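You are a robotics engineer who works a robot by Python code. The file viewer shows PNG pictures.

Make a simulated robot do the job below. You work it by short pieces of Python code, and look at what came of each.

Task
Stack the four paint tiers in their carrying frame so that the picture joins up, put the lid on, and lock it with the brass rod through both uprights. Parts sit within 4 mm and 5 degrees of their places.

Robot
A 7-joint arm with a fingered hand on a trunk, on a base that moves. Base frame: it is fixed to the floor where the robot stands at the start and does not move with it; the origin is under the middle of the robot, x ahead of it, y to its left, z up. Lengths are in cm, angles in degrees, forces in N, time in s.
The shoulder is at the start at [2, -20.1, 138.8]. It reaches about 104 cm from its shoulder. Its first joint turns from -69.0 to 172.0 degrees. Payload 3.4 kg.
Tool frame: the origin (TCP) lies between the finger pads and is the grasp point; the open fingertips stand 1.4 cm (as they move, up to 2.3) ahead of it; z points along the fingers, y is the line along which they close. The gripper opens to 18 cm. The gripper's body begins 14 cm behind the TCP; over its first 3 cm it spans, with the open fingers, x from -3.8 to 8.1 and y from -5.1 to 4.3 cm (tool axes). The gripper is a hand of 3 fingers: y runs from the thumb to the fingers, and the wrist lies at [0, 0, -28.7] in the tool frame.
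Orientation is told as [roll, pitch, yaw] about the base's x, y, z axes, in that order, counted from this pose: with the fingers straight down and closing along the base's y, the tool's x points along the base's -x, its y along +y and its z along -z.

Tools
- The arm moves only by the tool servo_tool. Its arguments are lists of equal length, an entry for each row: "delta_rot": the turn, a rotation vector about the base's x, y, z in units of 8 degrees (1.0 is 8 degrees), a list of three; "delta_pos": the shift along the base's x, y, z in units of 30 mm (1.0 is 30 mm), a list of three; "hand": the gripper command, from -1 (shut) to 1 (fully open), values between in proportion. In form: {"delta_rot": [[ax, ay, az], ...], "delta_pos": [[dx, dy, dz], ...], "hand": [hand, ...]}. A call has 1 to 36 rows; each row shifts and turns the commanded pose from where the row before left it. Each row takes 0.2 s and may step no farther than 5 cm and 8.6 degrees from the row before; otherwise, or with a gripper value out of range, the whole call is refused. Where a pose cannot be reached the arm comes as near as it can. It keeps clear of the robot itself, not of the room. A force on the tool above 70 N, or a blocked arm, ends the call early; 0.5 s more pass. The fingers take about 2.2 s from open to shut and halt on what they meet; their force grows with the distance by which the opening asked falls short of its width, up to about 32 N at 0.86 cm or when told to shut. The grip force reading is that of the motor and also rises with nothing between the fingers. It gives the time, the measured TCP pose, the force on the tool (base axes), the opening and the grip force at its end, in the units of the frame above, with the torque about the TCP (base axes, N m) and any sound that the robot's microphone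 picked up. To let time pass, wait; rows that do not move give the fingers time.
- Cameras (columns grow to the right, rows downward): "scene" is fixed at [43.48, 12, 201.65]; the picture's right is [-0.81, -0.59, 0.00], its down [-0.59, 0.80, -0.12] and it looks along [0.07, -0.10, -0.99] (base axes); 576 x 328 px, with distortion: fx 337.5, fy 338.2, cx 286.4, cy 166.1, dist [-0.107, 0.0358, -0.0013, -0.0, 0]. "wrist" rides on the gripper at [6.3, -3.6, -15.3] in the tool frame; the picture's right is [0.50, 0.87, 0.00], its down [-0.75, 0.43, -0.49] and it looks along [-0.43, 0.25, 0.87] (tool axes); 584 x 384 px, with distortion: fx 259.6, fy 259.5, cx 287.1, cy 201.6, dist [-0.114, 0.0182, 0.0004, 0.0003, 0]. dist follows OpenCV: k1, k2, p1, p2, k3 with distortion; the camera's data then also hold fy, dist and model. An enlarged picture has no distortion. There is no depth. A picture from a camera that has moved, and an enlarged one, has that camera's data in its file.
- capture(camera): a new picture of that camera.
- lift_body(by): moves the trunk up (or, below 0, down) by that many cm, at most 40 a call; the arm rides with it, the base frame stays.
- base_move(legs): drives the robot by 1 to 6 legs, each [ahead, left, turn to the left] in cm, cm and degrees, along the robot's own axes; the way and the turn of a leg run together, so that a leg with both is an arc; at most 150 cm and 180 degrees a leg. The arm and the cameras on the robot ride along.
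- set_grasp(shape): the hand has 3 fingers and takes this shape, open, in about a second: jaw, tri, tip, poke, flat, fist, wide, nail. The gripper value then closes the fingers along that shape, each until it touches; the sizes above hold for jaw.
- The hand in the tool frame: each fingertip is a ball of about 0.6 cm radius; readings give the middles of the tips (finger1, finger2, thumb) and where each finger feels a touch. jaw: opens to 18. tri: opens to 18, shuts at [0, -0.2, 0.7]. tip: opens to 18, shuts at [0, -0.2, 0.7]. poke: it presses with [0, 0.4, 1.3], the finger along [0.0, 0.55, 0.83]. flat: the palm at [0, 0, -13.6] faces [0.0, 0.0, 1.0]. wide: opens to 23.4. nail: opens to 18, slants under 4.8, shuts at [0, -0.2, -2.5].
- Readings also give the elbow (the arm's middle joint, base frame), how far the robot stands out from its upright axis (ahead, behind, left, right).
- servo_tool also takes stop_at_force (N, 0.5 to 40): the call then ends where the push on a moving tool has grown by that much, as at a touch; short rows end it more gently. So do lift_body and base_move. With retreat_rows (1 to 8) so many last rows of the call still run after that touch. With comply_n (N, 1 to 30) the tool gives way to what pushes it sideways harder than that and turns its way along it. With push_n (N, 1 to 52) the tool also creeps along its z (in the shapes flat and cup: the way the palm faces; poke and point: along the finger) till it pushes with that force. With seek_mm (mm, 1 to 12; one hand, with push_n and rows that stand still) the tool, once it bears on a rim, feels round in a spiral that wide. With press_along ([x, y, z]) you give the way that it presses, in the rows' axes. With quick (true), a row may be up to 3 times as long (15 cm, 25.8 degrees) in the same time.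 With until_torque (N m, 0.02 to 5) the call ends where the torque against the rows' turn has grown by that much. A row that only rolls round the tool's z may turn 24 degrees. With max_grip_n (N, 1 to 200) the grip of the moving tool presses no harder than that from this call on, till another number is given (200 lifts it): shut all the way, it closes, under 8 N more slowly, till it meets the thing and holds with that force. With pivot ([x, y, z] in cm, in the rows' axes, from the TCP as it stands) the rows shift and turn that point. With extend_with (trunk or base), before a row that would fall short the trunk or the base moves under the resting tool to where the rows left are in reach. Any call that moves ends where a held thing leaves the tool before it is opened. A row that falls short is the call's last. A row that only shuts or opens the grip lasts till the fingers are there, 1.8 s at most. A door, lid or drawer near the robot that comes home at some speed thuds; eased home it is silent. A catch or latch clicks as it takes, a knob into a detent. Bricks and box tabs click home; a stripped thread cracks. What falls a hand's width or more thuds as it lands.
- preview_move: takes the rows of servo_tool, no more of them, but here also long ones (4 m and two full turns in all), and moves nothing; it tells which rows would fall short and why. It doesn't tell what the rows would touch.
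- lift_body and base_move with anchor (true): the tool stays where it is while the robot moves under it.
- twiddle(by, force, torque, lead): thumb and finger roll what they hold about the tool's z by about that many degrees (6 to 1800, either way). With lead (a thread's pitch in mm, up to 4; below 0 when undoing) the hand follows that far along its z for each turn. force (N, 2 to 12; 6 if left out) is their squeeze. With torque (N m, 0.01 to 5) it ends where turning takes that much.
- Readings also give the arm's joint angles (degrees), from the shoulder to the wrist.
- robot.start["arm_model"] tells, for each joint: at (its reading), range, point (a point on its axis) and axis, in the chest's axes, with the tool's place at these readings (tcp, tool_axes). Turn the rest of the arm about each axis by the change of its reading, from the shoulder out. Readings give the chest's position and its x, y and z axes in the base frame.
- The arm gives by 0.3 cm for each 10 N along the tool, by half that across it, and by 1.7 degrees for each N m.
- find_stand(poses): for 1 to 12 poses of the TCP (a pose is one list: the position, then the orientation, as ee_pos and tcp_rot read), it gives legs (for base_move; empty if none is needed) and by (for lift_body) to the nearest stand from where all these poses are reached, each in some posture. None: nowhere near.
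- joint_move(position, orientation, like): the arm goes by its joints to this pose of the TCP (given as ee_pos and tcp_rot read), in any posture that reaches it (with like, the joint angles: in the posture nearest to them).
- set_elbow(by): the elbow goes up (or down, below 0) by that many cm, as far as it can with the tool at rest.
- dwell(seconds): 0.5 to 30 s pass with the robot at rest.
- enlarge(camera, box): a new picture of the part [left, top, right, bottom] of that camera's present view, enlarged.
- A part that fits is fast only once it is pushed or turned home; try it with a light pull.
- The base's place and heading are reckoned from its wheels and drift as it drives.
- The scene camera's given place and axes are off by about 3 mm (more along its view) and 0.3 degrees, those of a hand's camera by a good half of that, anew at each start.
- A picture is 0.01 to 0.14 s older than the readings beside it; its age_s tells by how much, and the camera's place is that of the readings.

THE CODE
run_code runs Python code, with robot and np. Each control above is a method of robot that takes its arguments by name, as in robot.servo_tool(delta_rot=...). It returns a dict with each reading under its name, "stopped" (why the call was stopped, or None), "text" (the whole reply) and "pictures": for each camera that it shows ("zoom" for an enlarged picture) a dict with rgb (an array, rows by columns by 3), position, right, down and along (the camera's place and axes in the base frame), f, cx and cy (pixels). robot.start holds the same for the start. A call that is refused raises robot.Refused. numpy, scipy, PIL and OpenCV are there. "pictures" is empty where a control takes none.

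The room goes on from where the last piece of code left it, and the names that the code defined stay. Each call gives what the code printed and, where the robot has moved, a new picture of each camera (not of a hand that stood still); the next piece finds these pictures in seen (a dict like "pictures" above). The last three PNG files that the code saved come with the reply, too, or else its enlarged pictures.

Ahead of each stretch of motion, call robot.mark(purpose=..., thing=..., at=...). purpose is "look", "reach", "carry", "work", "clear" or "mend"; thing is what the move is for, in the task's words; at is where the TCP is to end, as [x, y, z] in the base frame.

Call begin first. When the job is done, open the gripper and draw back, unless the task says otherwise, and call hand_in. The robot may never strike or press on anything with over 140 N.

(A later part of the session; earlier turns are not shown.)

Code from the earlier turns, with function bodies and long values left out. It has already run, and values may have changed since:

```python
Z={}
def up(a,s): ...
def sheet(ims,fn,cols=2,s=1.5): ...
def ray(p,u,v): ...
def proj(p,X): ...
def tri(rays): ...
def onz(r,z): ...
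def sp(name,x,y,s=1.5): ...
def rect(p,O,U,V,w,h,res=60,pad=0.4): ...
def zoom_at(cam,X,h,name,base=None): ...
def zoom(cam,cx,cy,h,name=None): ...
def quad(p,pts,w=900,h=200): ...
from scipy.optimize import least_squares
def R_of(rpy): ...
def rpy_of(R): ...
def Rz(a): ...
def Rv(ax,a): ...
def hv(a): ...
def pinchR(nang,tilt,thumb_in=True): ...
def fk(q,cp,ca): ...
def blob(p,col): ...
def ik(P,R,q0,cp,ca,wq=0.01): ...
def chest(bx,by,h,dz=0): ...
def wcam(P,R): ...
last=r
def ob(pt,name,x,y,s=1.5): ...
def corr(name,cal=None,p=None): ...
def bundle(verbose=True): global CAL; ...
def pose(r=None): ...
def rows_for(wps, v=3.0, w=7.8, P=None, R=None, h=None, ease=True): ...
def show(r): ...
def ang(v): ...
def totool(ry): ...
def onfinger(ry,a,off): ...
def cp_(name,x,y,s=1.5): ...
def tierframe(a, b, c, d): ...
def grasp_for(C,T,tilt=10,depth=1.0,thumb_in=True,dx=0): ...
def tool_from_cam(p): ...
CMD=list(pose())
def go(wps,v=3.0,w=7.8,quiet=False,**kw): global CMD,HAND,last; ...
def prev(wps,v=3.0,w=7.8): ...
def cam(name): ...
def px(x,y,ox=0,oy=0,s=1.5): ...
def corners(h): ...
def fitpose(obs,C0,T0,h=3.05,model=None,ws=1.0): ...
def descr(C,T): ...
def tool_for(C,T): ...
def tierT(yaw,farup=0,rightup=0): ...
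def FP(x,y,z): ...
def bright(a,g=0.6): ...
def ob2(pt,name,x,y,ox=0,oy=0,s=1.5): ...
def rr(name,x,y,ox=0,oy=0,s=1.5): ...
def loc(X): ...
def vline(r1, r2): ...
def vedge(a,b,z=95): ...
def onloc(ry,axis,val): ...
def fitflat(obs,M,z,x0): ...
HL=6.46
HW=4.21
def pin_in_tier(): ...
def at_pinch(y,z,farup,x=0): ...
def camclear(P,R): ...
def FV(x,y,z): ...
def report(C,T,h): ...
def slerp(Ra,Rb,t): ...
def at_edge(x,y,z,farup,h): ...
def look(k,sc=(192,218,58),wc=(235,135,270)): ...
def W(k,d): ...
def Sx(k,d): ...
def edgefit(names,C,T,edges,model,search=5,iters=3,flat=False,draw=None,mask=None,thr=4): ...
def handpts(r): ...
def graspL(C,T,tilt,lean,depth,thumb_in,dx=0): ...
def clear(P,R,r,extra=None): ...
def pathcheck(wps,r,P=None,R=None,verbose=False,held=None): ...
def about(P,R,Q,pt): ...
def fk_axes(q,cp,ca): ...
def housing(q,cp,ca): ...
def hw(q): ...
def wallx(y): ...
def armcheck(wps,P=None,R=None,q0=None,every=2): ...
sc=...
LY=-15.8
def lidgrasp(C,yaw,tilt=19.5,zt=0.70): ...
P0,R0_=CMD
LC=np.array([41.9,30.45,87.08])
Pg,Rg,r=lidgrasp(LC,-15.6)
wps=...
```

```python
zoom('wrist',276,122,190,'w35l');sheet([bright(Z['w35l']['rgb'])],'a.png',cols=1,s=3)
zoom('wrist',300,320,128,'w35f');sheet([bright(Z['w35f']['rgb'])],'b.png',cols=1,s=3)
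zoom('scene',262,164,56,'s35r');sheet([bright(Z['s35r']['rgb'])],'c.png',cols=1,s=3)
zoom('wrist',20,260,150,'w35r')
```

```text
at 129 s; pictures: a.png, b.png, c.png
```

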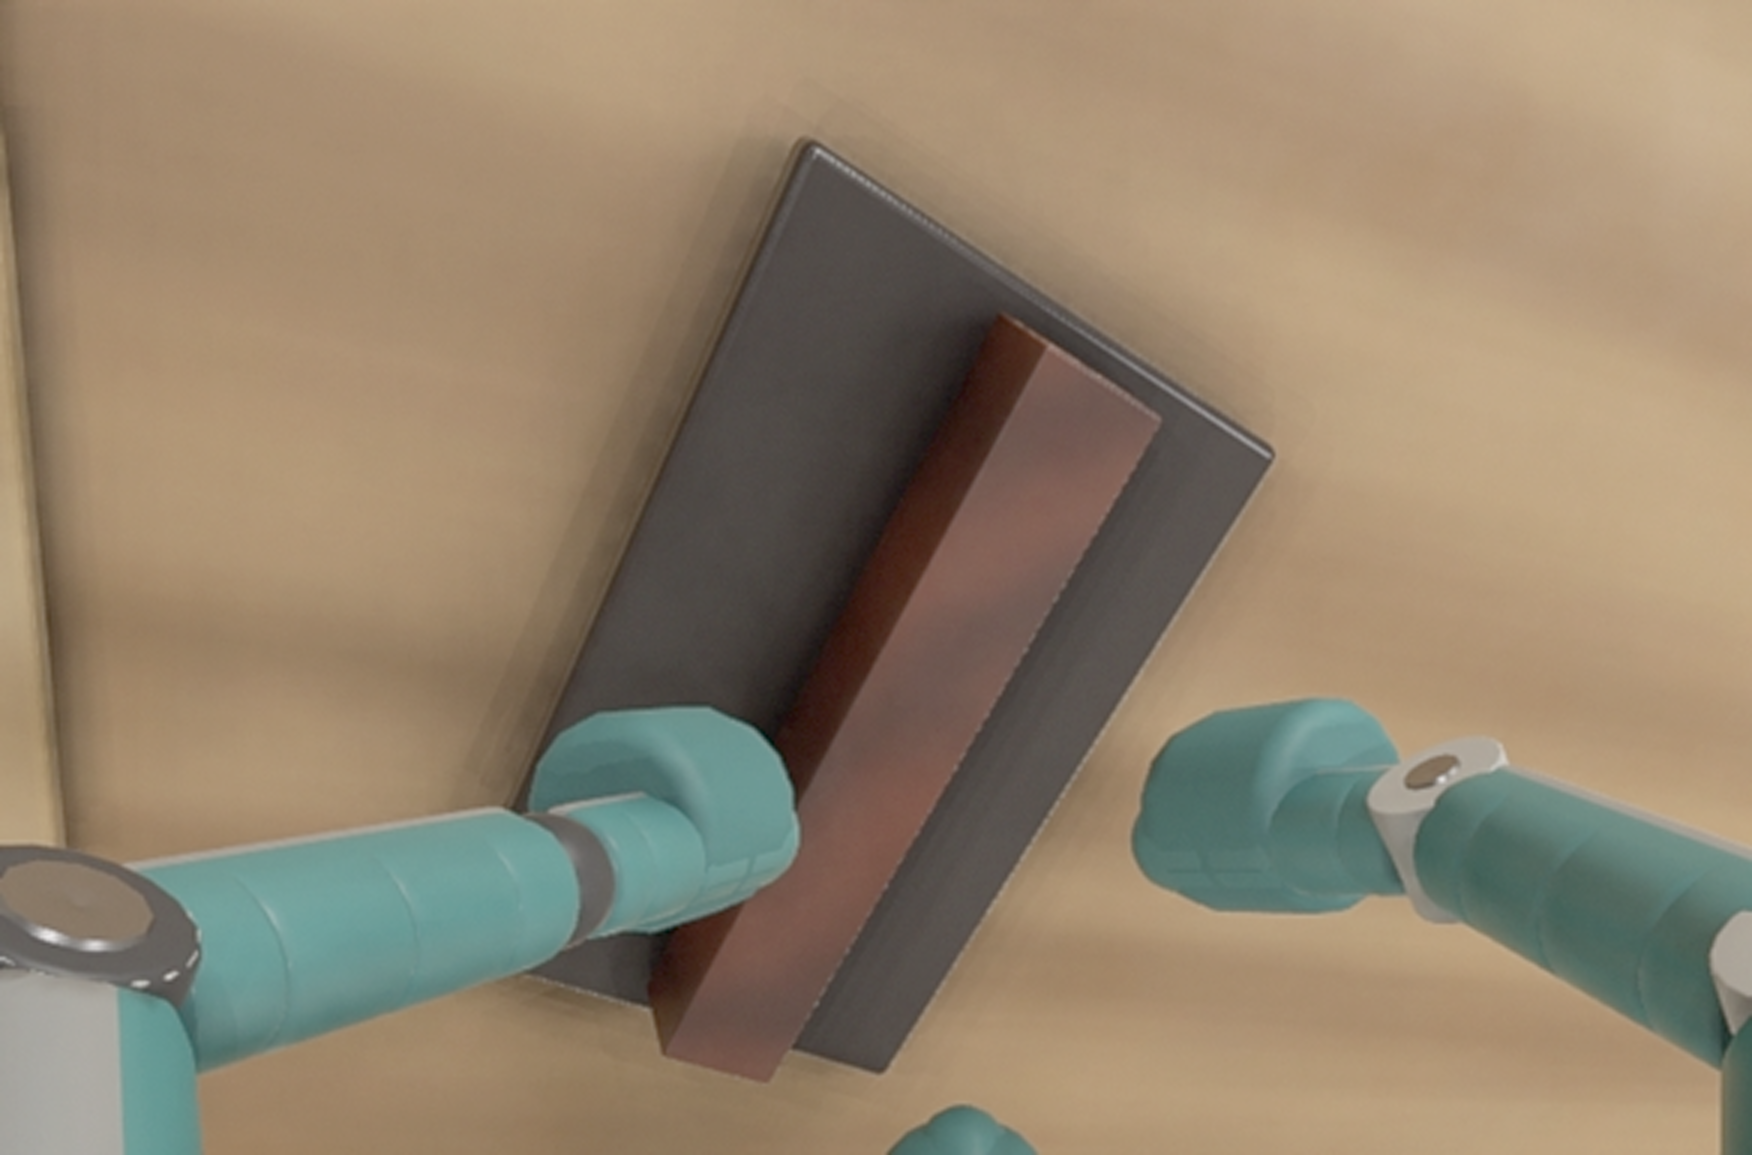

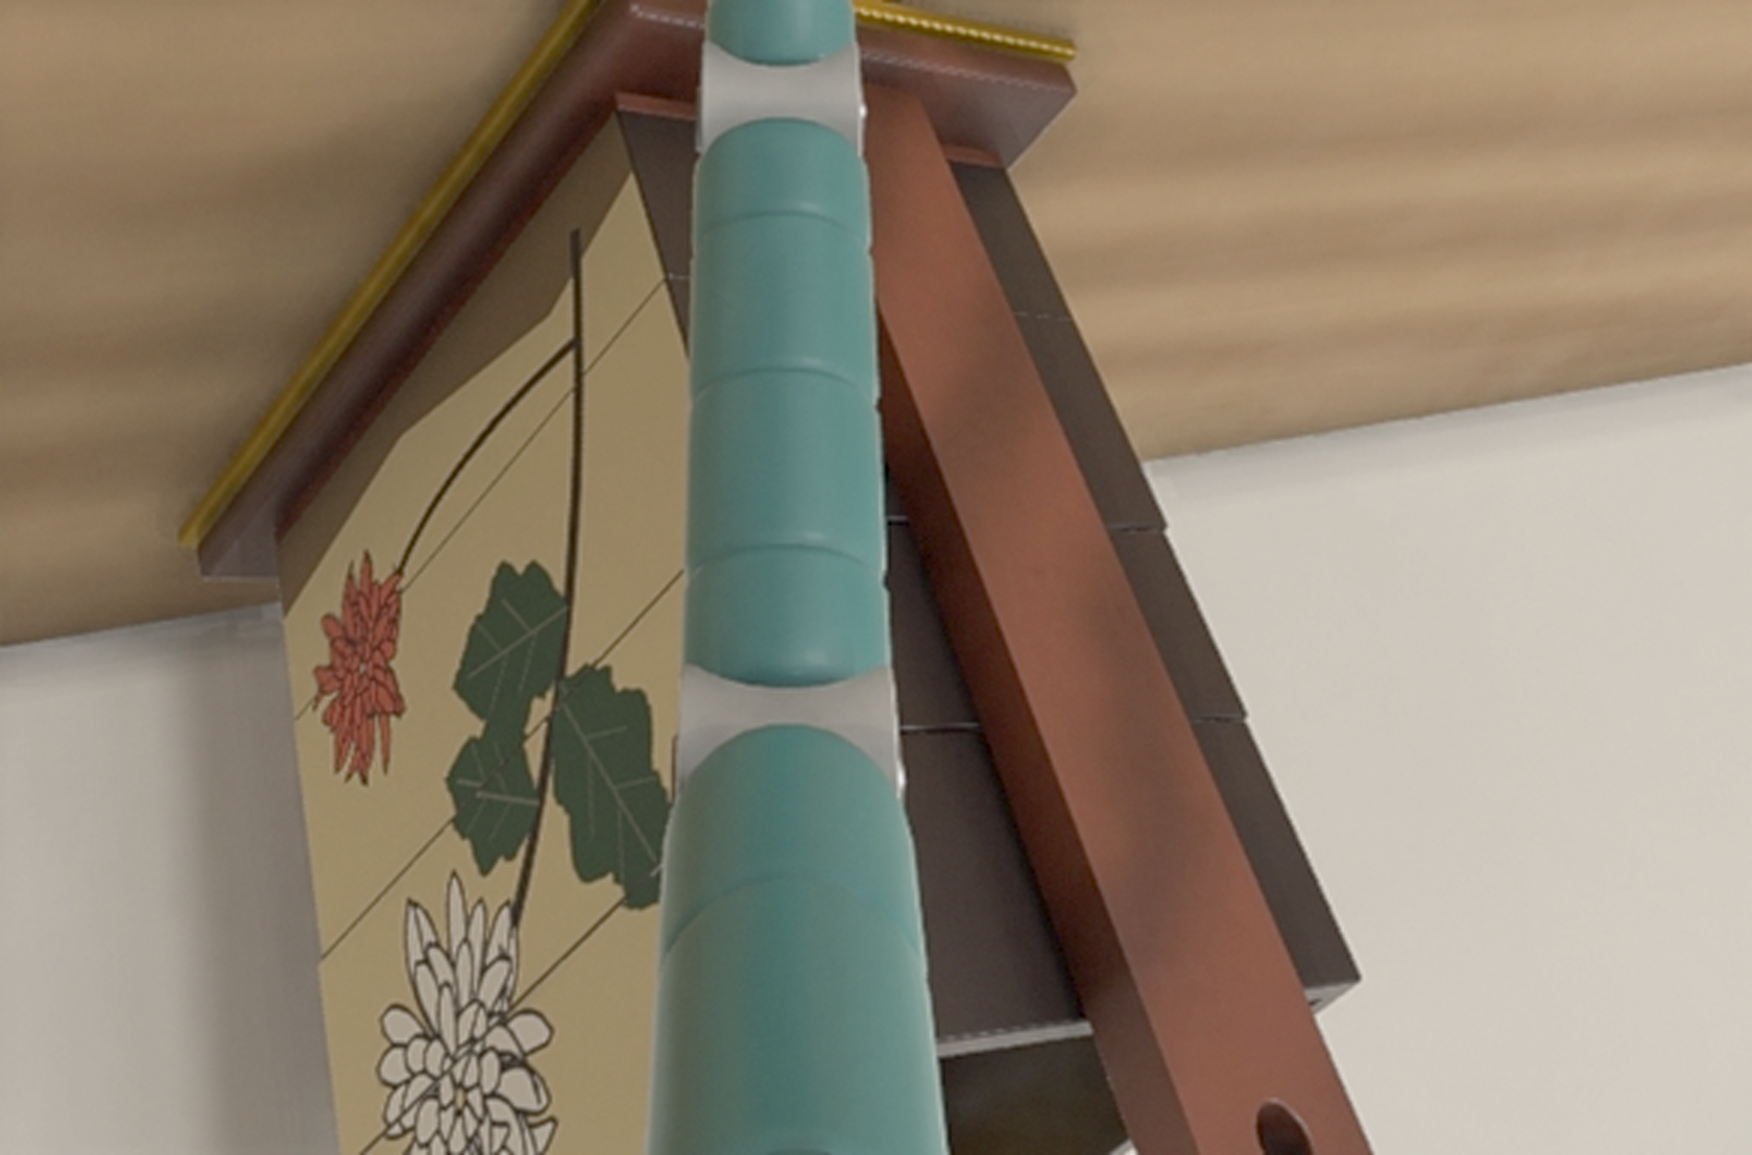

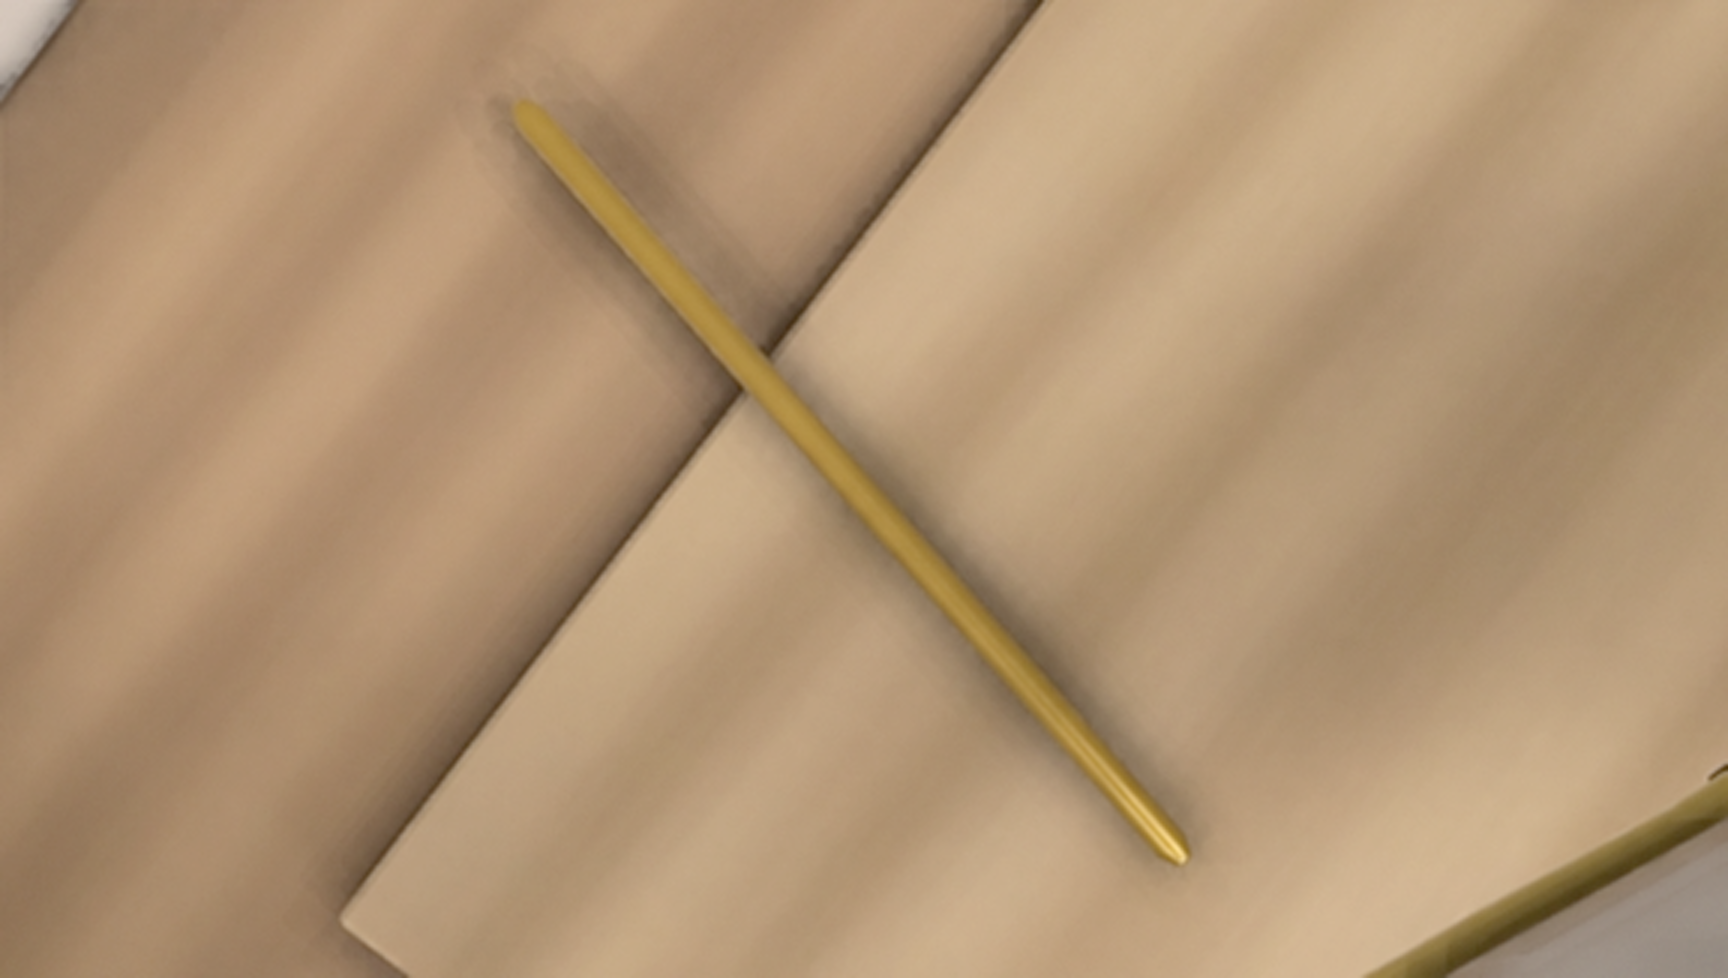

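```python
zoom('wrist',335,350,64,'w35h')
wl={'l1':(812,141),'l2':(1279,454),'l3':(884,1077),'k1':(1047,345),'k2':(1163,417),'k3':(771,1082),'k0':(665,1054),'kb1':(1003,314),'kb0':(648,990)}
w1={'l0':(324,506),'l1':(1311,232),'l2':(1370,685),'l3':(442,926),'k0':(452,769),'k1':(1375,523),'k2':(1389,631),'k3':(478,871),'kb0':(407,672),'kb1':(1303,428),'lb0':(311,474),'lb1':(1288,200)}
obs=[('w35l',k,px(*v,s=3)) for k,v in wl.items()]
obs1=[('w1_lid',k,px(*v,s=3)) for k,v in w1.items()]
obs2=[('s_lid34',k,px(*v,s=3)) for k,v in sc.items()]
def lidmodel(a,b,rl,rw,rh,th):
    return {'l0':[a,-b,0],'l1':[-a,-b,0],'l2':[-a,b,0],'l3':[a,b,0],'k0':[rl,-rw,rh],'k1':[-rl,-rw,rh],'k2':[-rl,rw,rh],'k3':[rl,rw,rh],'kb0':[rl,-rw,0],'kb1':[-rl,-rw,0],'lb0':[a,-b,-th],'lb1':[-a,-b,-th]}
def f(x):
    M=lidmodel(HL,*x[12:]);res=[]
    for j,ob in enumerate([obs,obs1,obs2]):
        for n,k,uv in ob:
            p=cam(n);y=x[4*j:4*j+4];X=np.array([y[0],y[1],y[3]])+Rz(y[2])@np.array(M[k],float)
            res+=list((proj(p,X)[0]-uv)/p['f']*np.linalg.norm(X-p['position']))
    return res+[(x[11]-87.08)]
s=least_squares(f,[42,30.4,-15.6,87.08]*3+[HW,6,1,2.05,.65]);print(s.x.reshape(-1)[:12].reshape(3,4),s.x[12:],np.sqrt(np.mean(s.fun**2)))
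ML=lidmodel(HL,*s.x[12:])
sheet([bright(Z['w35h']['rgb'])],'a.png',cols=1,s=3)
sheet([bright(Z['w35r']['rgb'])],'b.png',cols=1,s=3)
```

```text
[[ 41.92  30.7  -14.87  87.26]
 [ 41.65  30.69 -15.19  86.87]
 [ 41.68  30.49 -15.19  87.06]] [4.17 5.99 0.98 1.98 0.69] 0.03512902932026776
at 129 s; pictures: a.png, b.png
```

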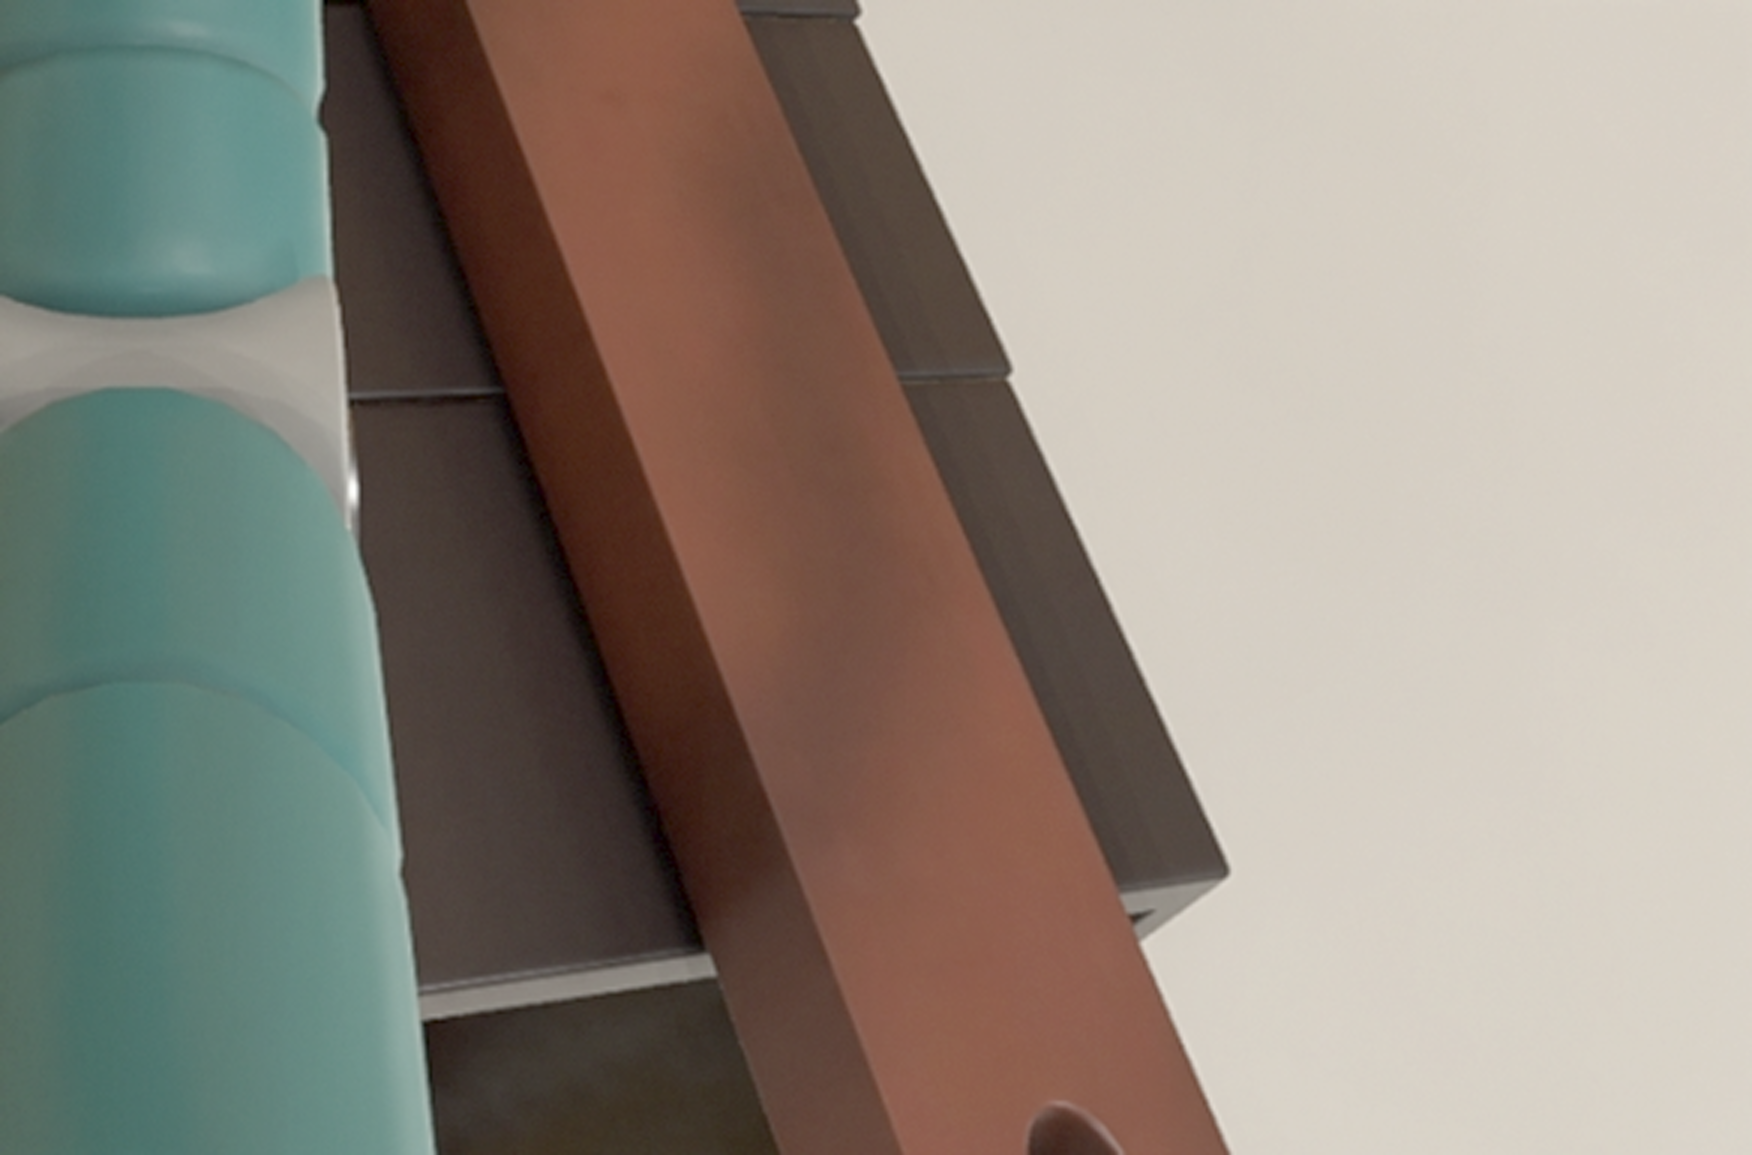

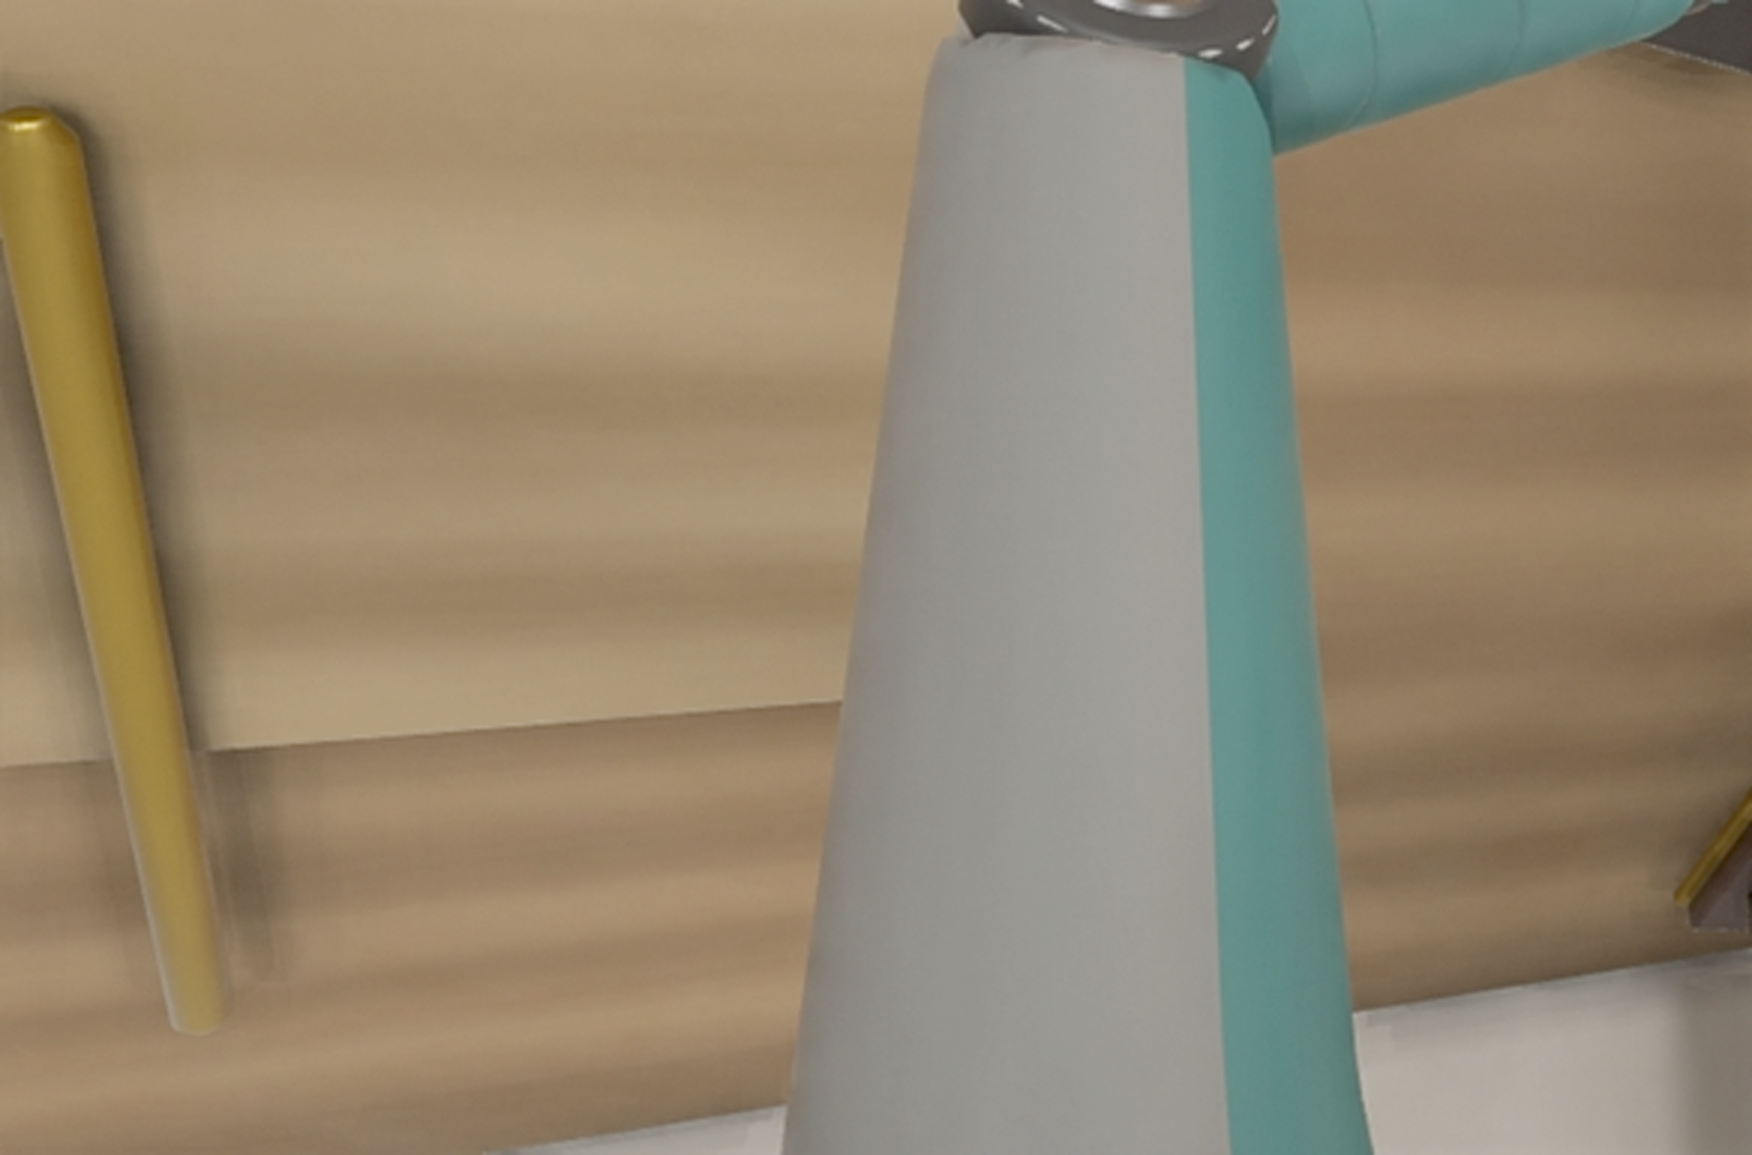

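```python
LC=np.array([41.92,30.70,87.17]);LY=-15.0
Pg,Rg,r=lidgrasp(LC,LY,tilt=18.5,zt=0.70);print(Pg,r)
Pc=Pg+[0.12,0.08,0]
robot.mark(purpose='reach',thing='lid',at=[float(x) for x in Pg])
go([dict(P=Pc+[0,0,2.6],R=Rg,h=-0.51,n=2),dict(P=Pc+[0,0,0.7],h=-0.53,n=4),dict(P=Pc,n=3)],stop_at_force=2.5)
zoom('wrist',290,170,230,'w36');sheet([bright(Z['w36']['rgb'])],'a.png',cols=1,s=3)
P,R=pose();print([(Rz(-LY)@(P+R@np.array(t)-LC)).round(2) for t in last['fingertips']])
```

```text
[42.   31.   89.25] 2.2495835906038546
{'stopped': None, 'time_s': 131.6, 'ee_pos': [42.06, 31.09, 89.49], 'tcp_rot': [18.4, -0.3, -15.2], 'contact_force': [0.3, 0.1, 2.0], 'ft_torque': [-0.05, 0.03, 0.0], 'width': 4.08, 'grip_force': 0.0, 'fingertips': [[2.35, 1.41, 0.84], [-2.44, 1.43, 0.77], [0.0, -2.63, 0.67]], 'joint angles': [25.3, 20.7, -35.7, 103.3, -144.6, 92.2, 170.4], 'elbow': [28.8, -10.57, 106.77]}
['touch: [-, -, [0.13, -2.89, 1.48]]', "joints allow a turn about the tool's z of: [20.0, -360.0]"]
err [-0.06  0.01  0.24] [-0.17 -0.26 -0.2 ]
[array([-2.31,  2.02,  1.96]), array([2.48, 2.  , 2.05]), array([ 0.03, -1.87,  0.85])]
at 132 s; pictures: scene, wrist, a.png
```

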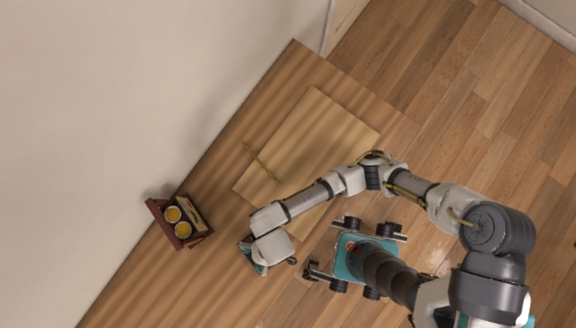

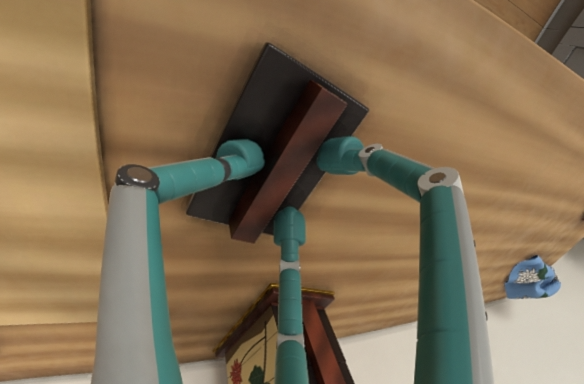

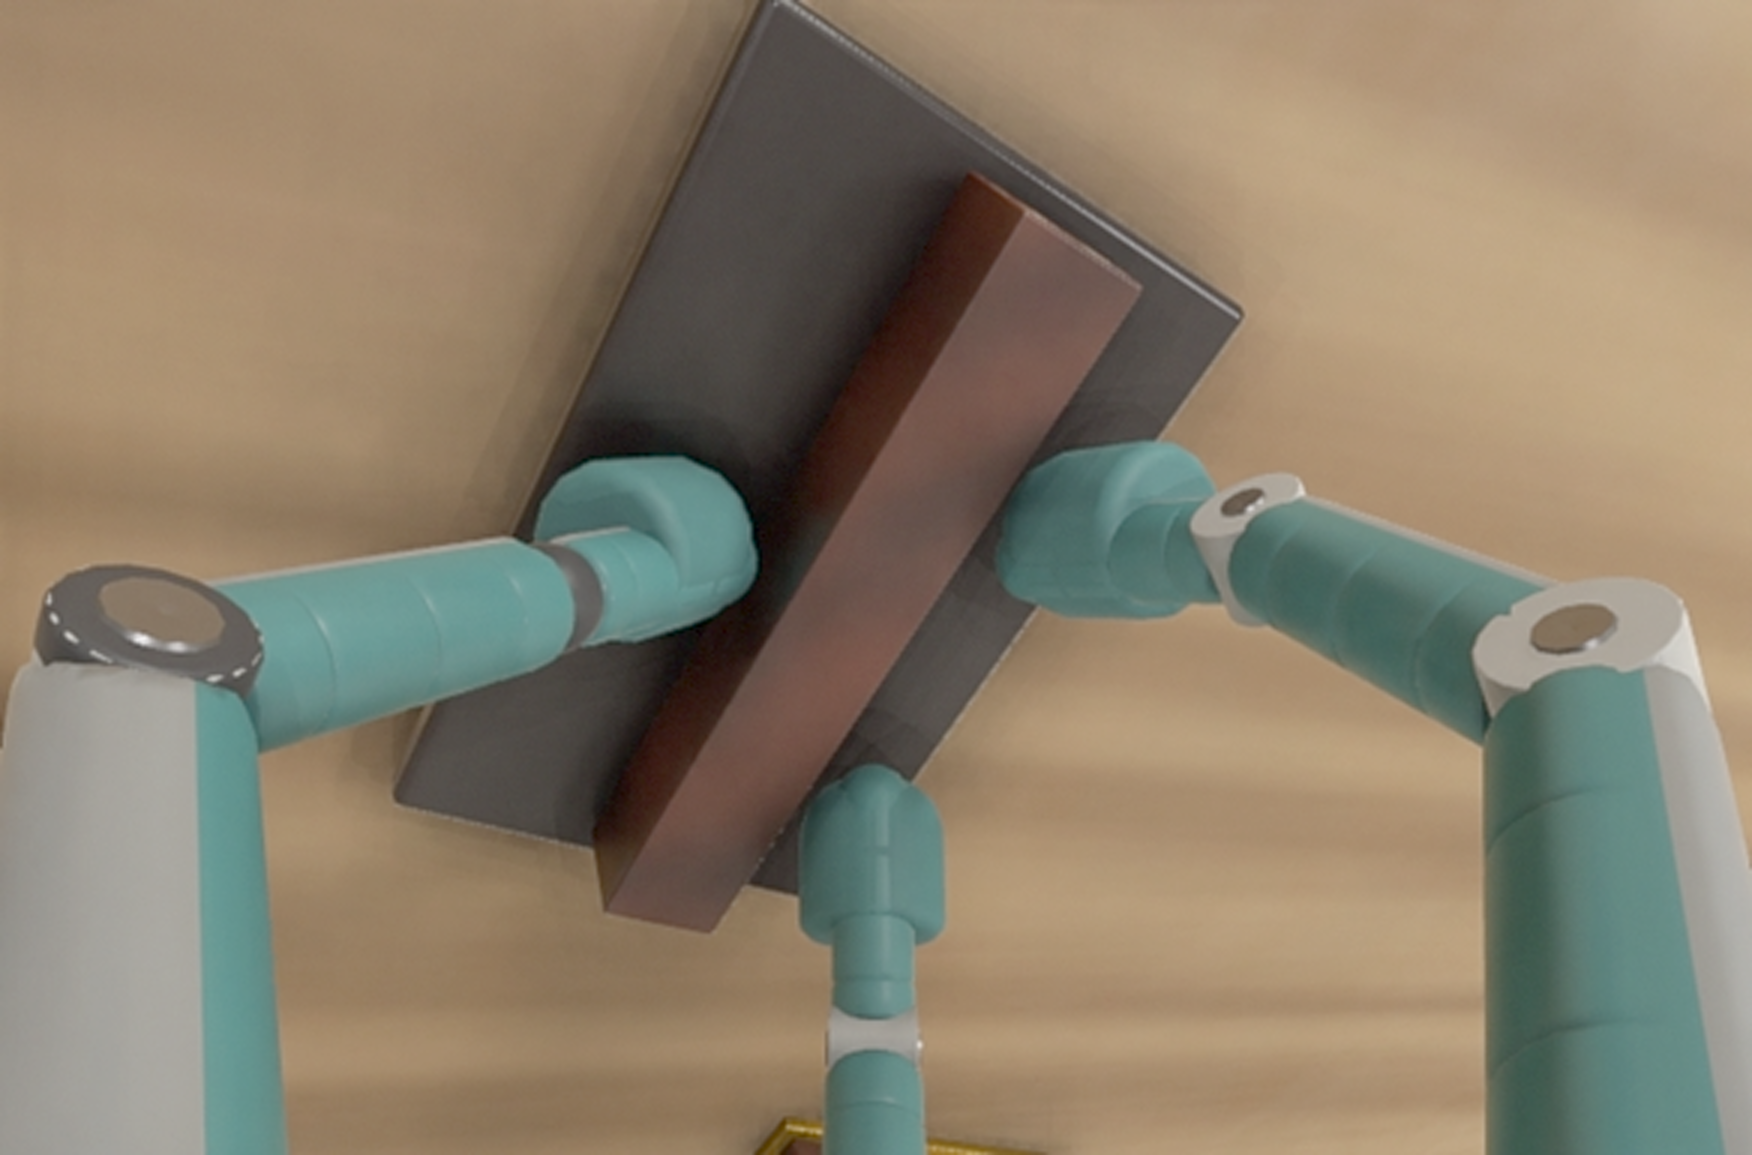

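```python
go([dict(h=-1,n=1),dict(n=1)],max_grip_n=14)
P,R=pose();print([(Rz(-LY)@(P+R@np.array(t)-LC)).round(2) for t in last['fingertips']])
zoom('wrist',285,155,250,'w37');sheet([bright(Z['w37']['rgb'])],'a.png',cols=1,s=3)
```

```text
{'stopped': None, 'time_s': 133.1, 'ee_pos': [42.05, 31.12, 89.48], 'tcp_rot': [18.4, -0.3, -15.2], 'contact_force': [0.0, 1.9, 2.1], 'ft_torque': [-0.05, 0.06, 0.03], 'width': 1.95, 'grip_force': 0.2, 'fingertips': [[0.89, 0.77, 0.72], [-0.83, 0.66, 0.8], [-0.02, -2.46, 0.7]], 'joint angles': [25.2, 20.6, -35.7, 103.2, -144.7, 92.1, 170.4], 'elbow': [28.8, -10.57, 106.77]}
['mean force: [-0.03, 0.37, 1.24]', 'touch: [[1.01, 0.29, 0.55], [-0.98, 0.24, 0.6], [0.09, -2.36, 1.16]]', "joints allow a turn about the tool's z of: [20.0, -360.0]"]
err [-0.07  0.04  0.23] [-0.17 -0.26 -0.2 ]
[array([-0.87,  1.4 ,  1.87]), array([0.85, 1.32, 1.76]), array([ 0.04, -1.67,  0.87])]
at 133 s; pictures: scene, wrist, a.png
```

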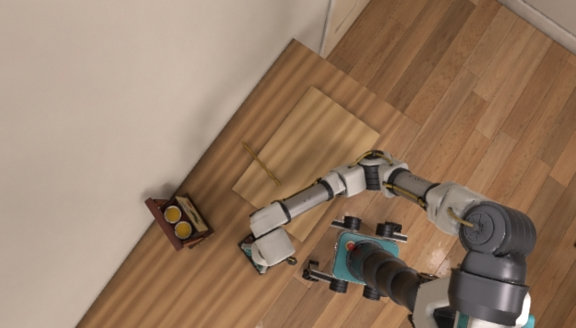

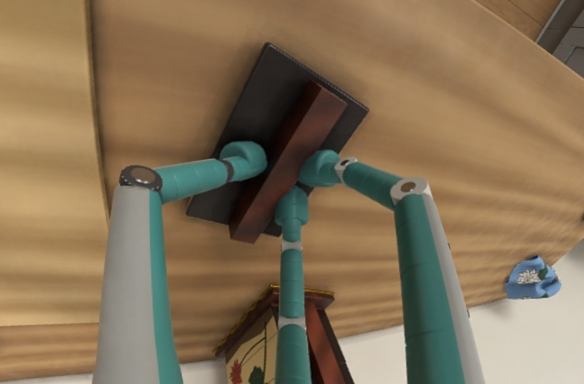

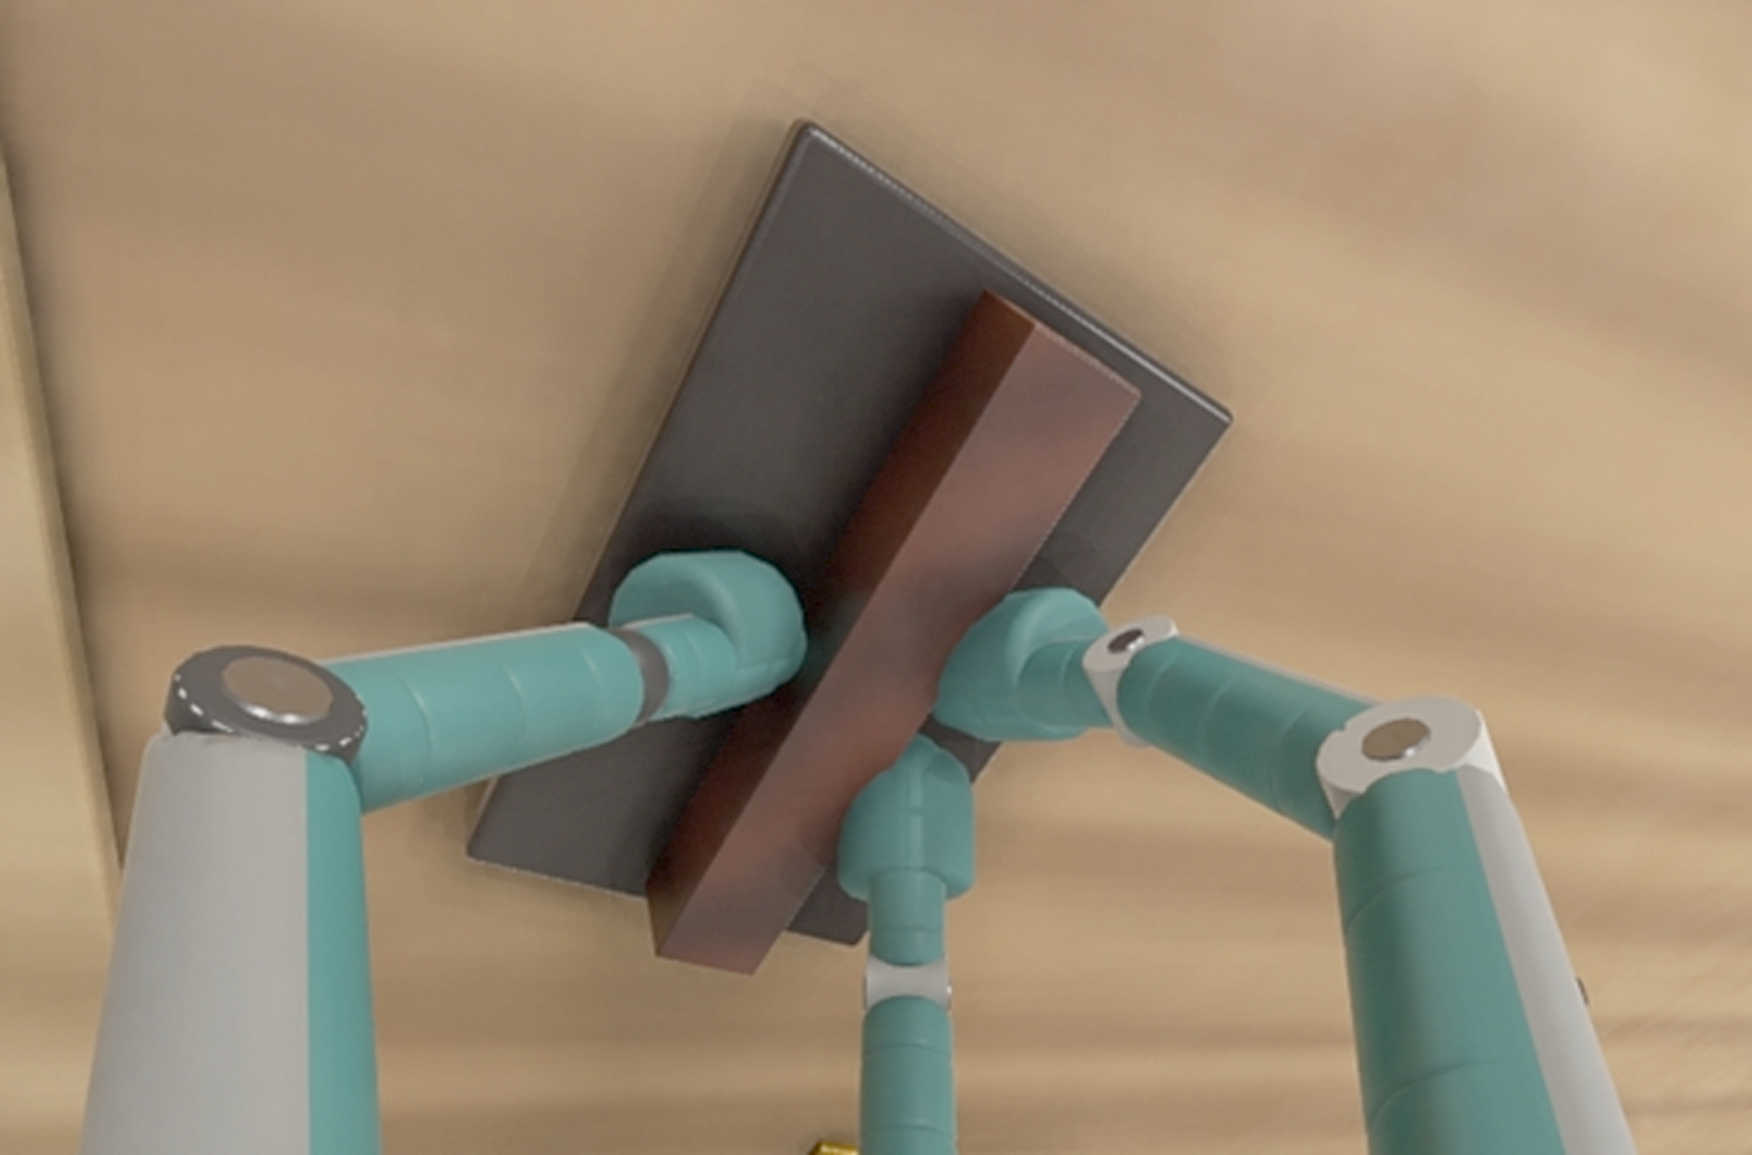

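```python
go([dict(P=CMD[0]+[0,0,0.2],n=1),dict(n=3)])
P,R=pose();print([(Rz(-LY)@(P+R@np.array(t)-LC)).round(2) for t in last['fingertips']])
zoom('wrist',285,155,250,'w38');sheet([bright(Z['w38']['rgb'])],'a.png',cols=1,s=3)
```

```text
{'stopped': None, 'time_s': 134.1, 'ee_pos': [42.05, 30.99, 89.55], 'tcp_rot': [18.5, -0.4, -15.2], 'contact_force': [-0.9, -0.6, -0.6], 'ft_torque': [-0.03, -0.01, -0.03], 'width': 1.95, 'grip_force': 14.6, 'fingertips': [[0.45, 0.38, 0.76], [-0.36, 0.35, 0.67], [0.05, -2.4, 0.57]], 'joint angles': [25.3, 20.7, -35.7, 103.3, -144.6, 92.3, 170.5], 'elbow': [28.8, -10.57, 106.77]}
['mean force: [-0.15, -0.3, -0.22]', 'touch: [-, -, [-0.01, -2.0, 0.72]]', "joints allow a turn about the tool's z of: [20.0, -360.0]"]
err [-0.07 -0.09  0.1 ] [-0.1  -0.39 -0.2 ]
[array([-0.39,  0.92,  1.78]), array([0.42, 0.86, 1.86]), array([ 0.  , -1.78,  1.08])]
at 134 s; pictures: scene, wrist, a.png
```

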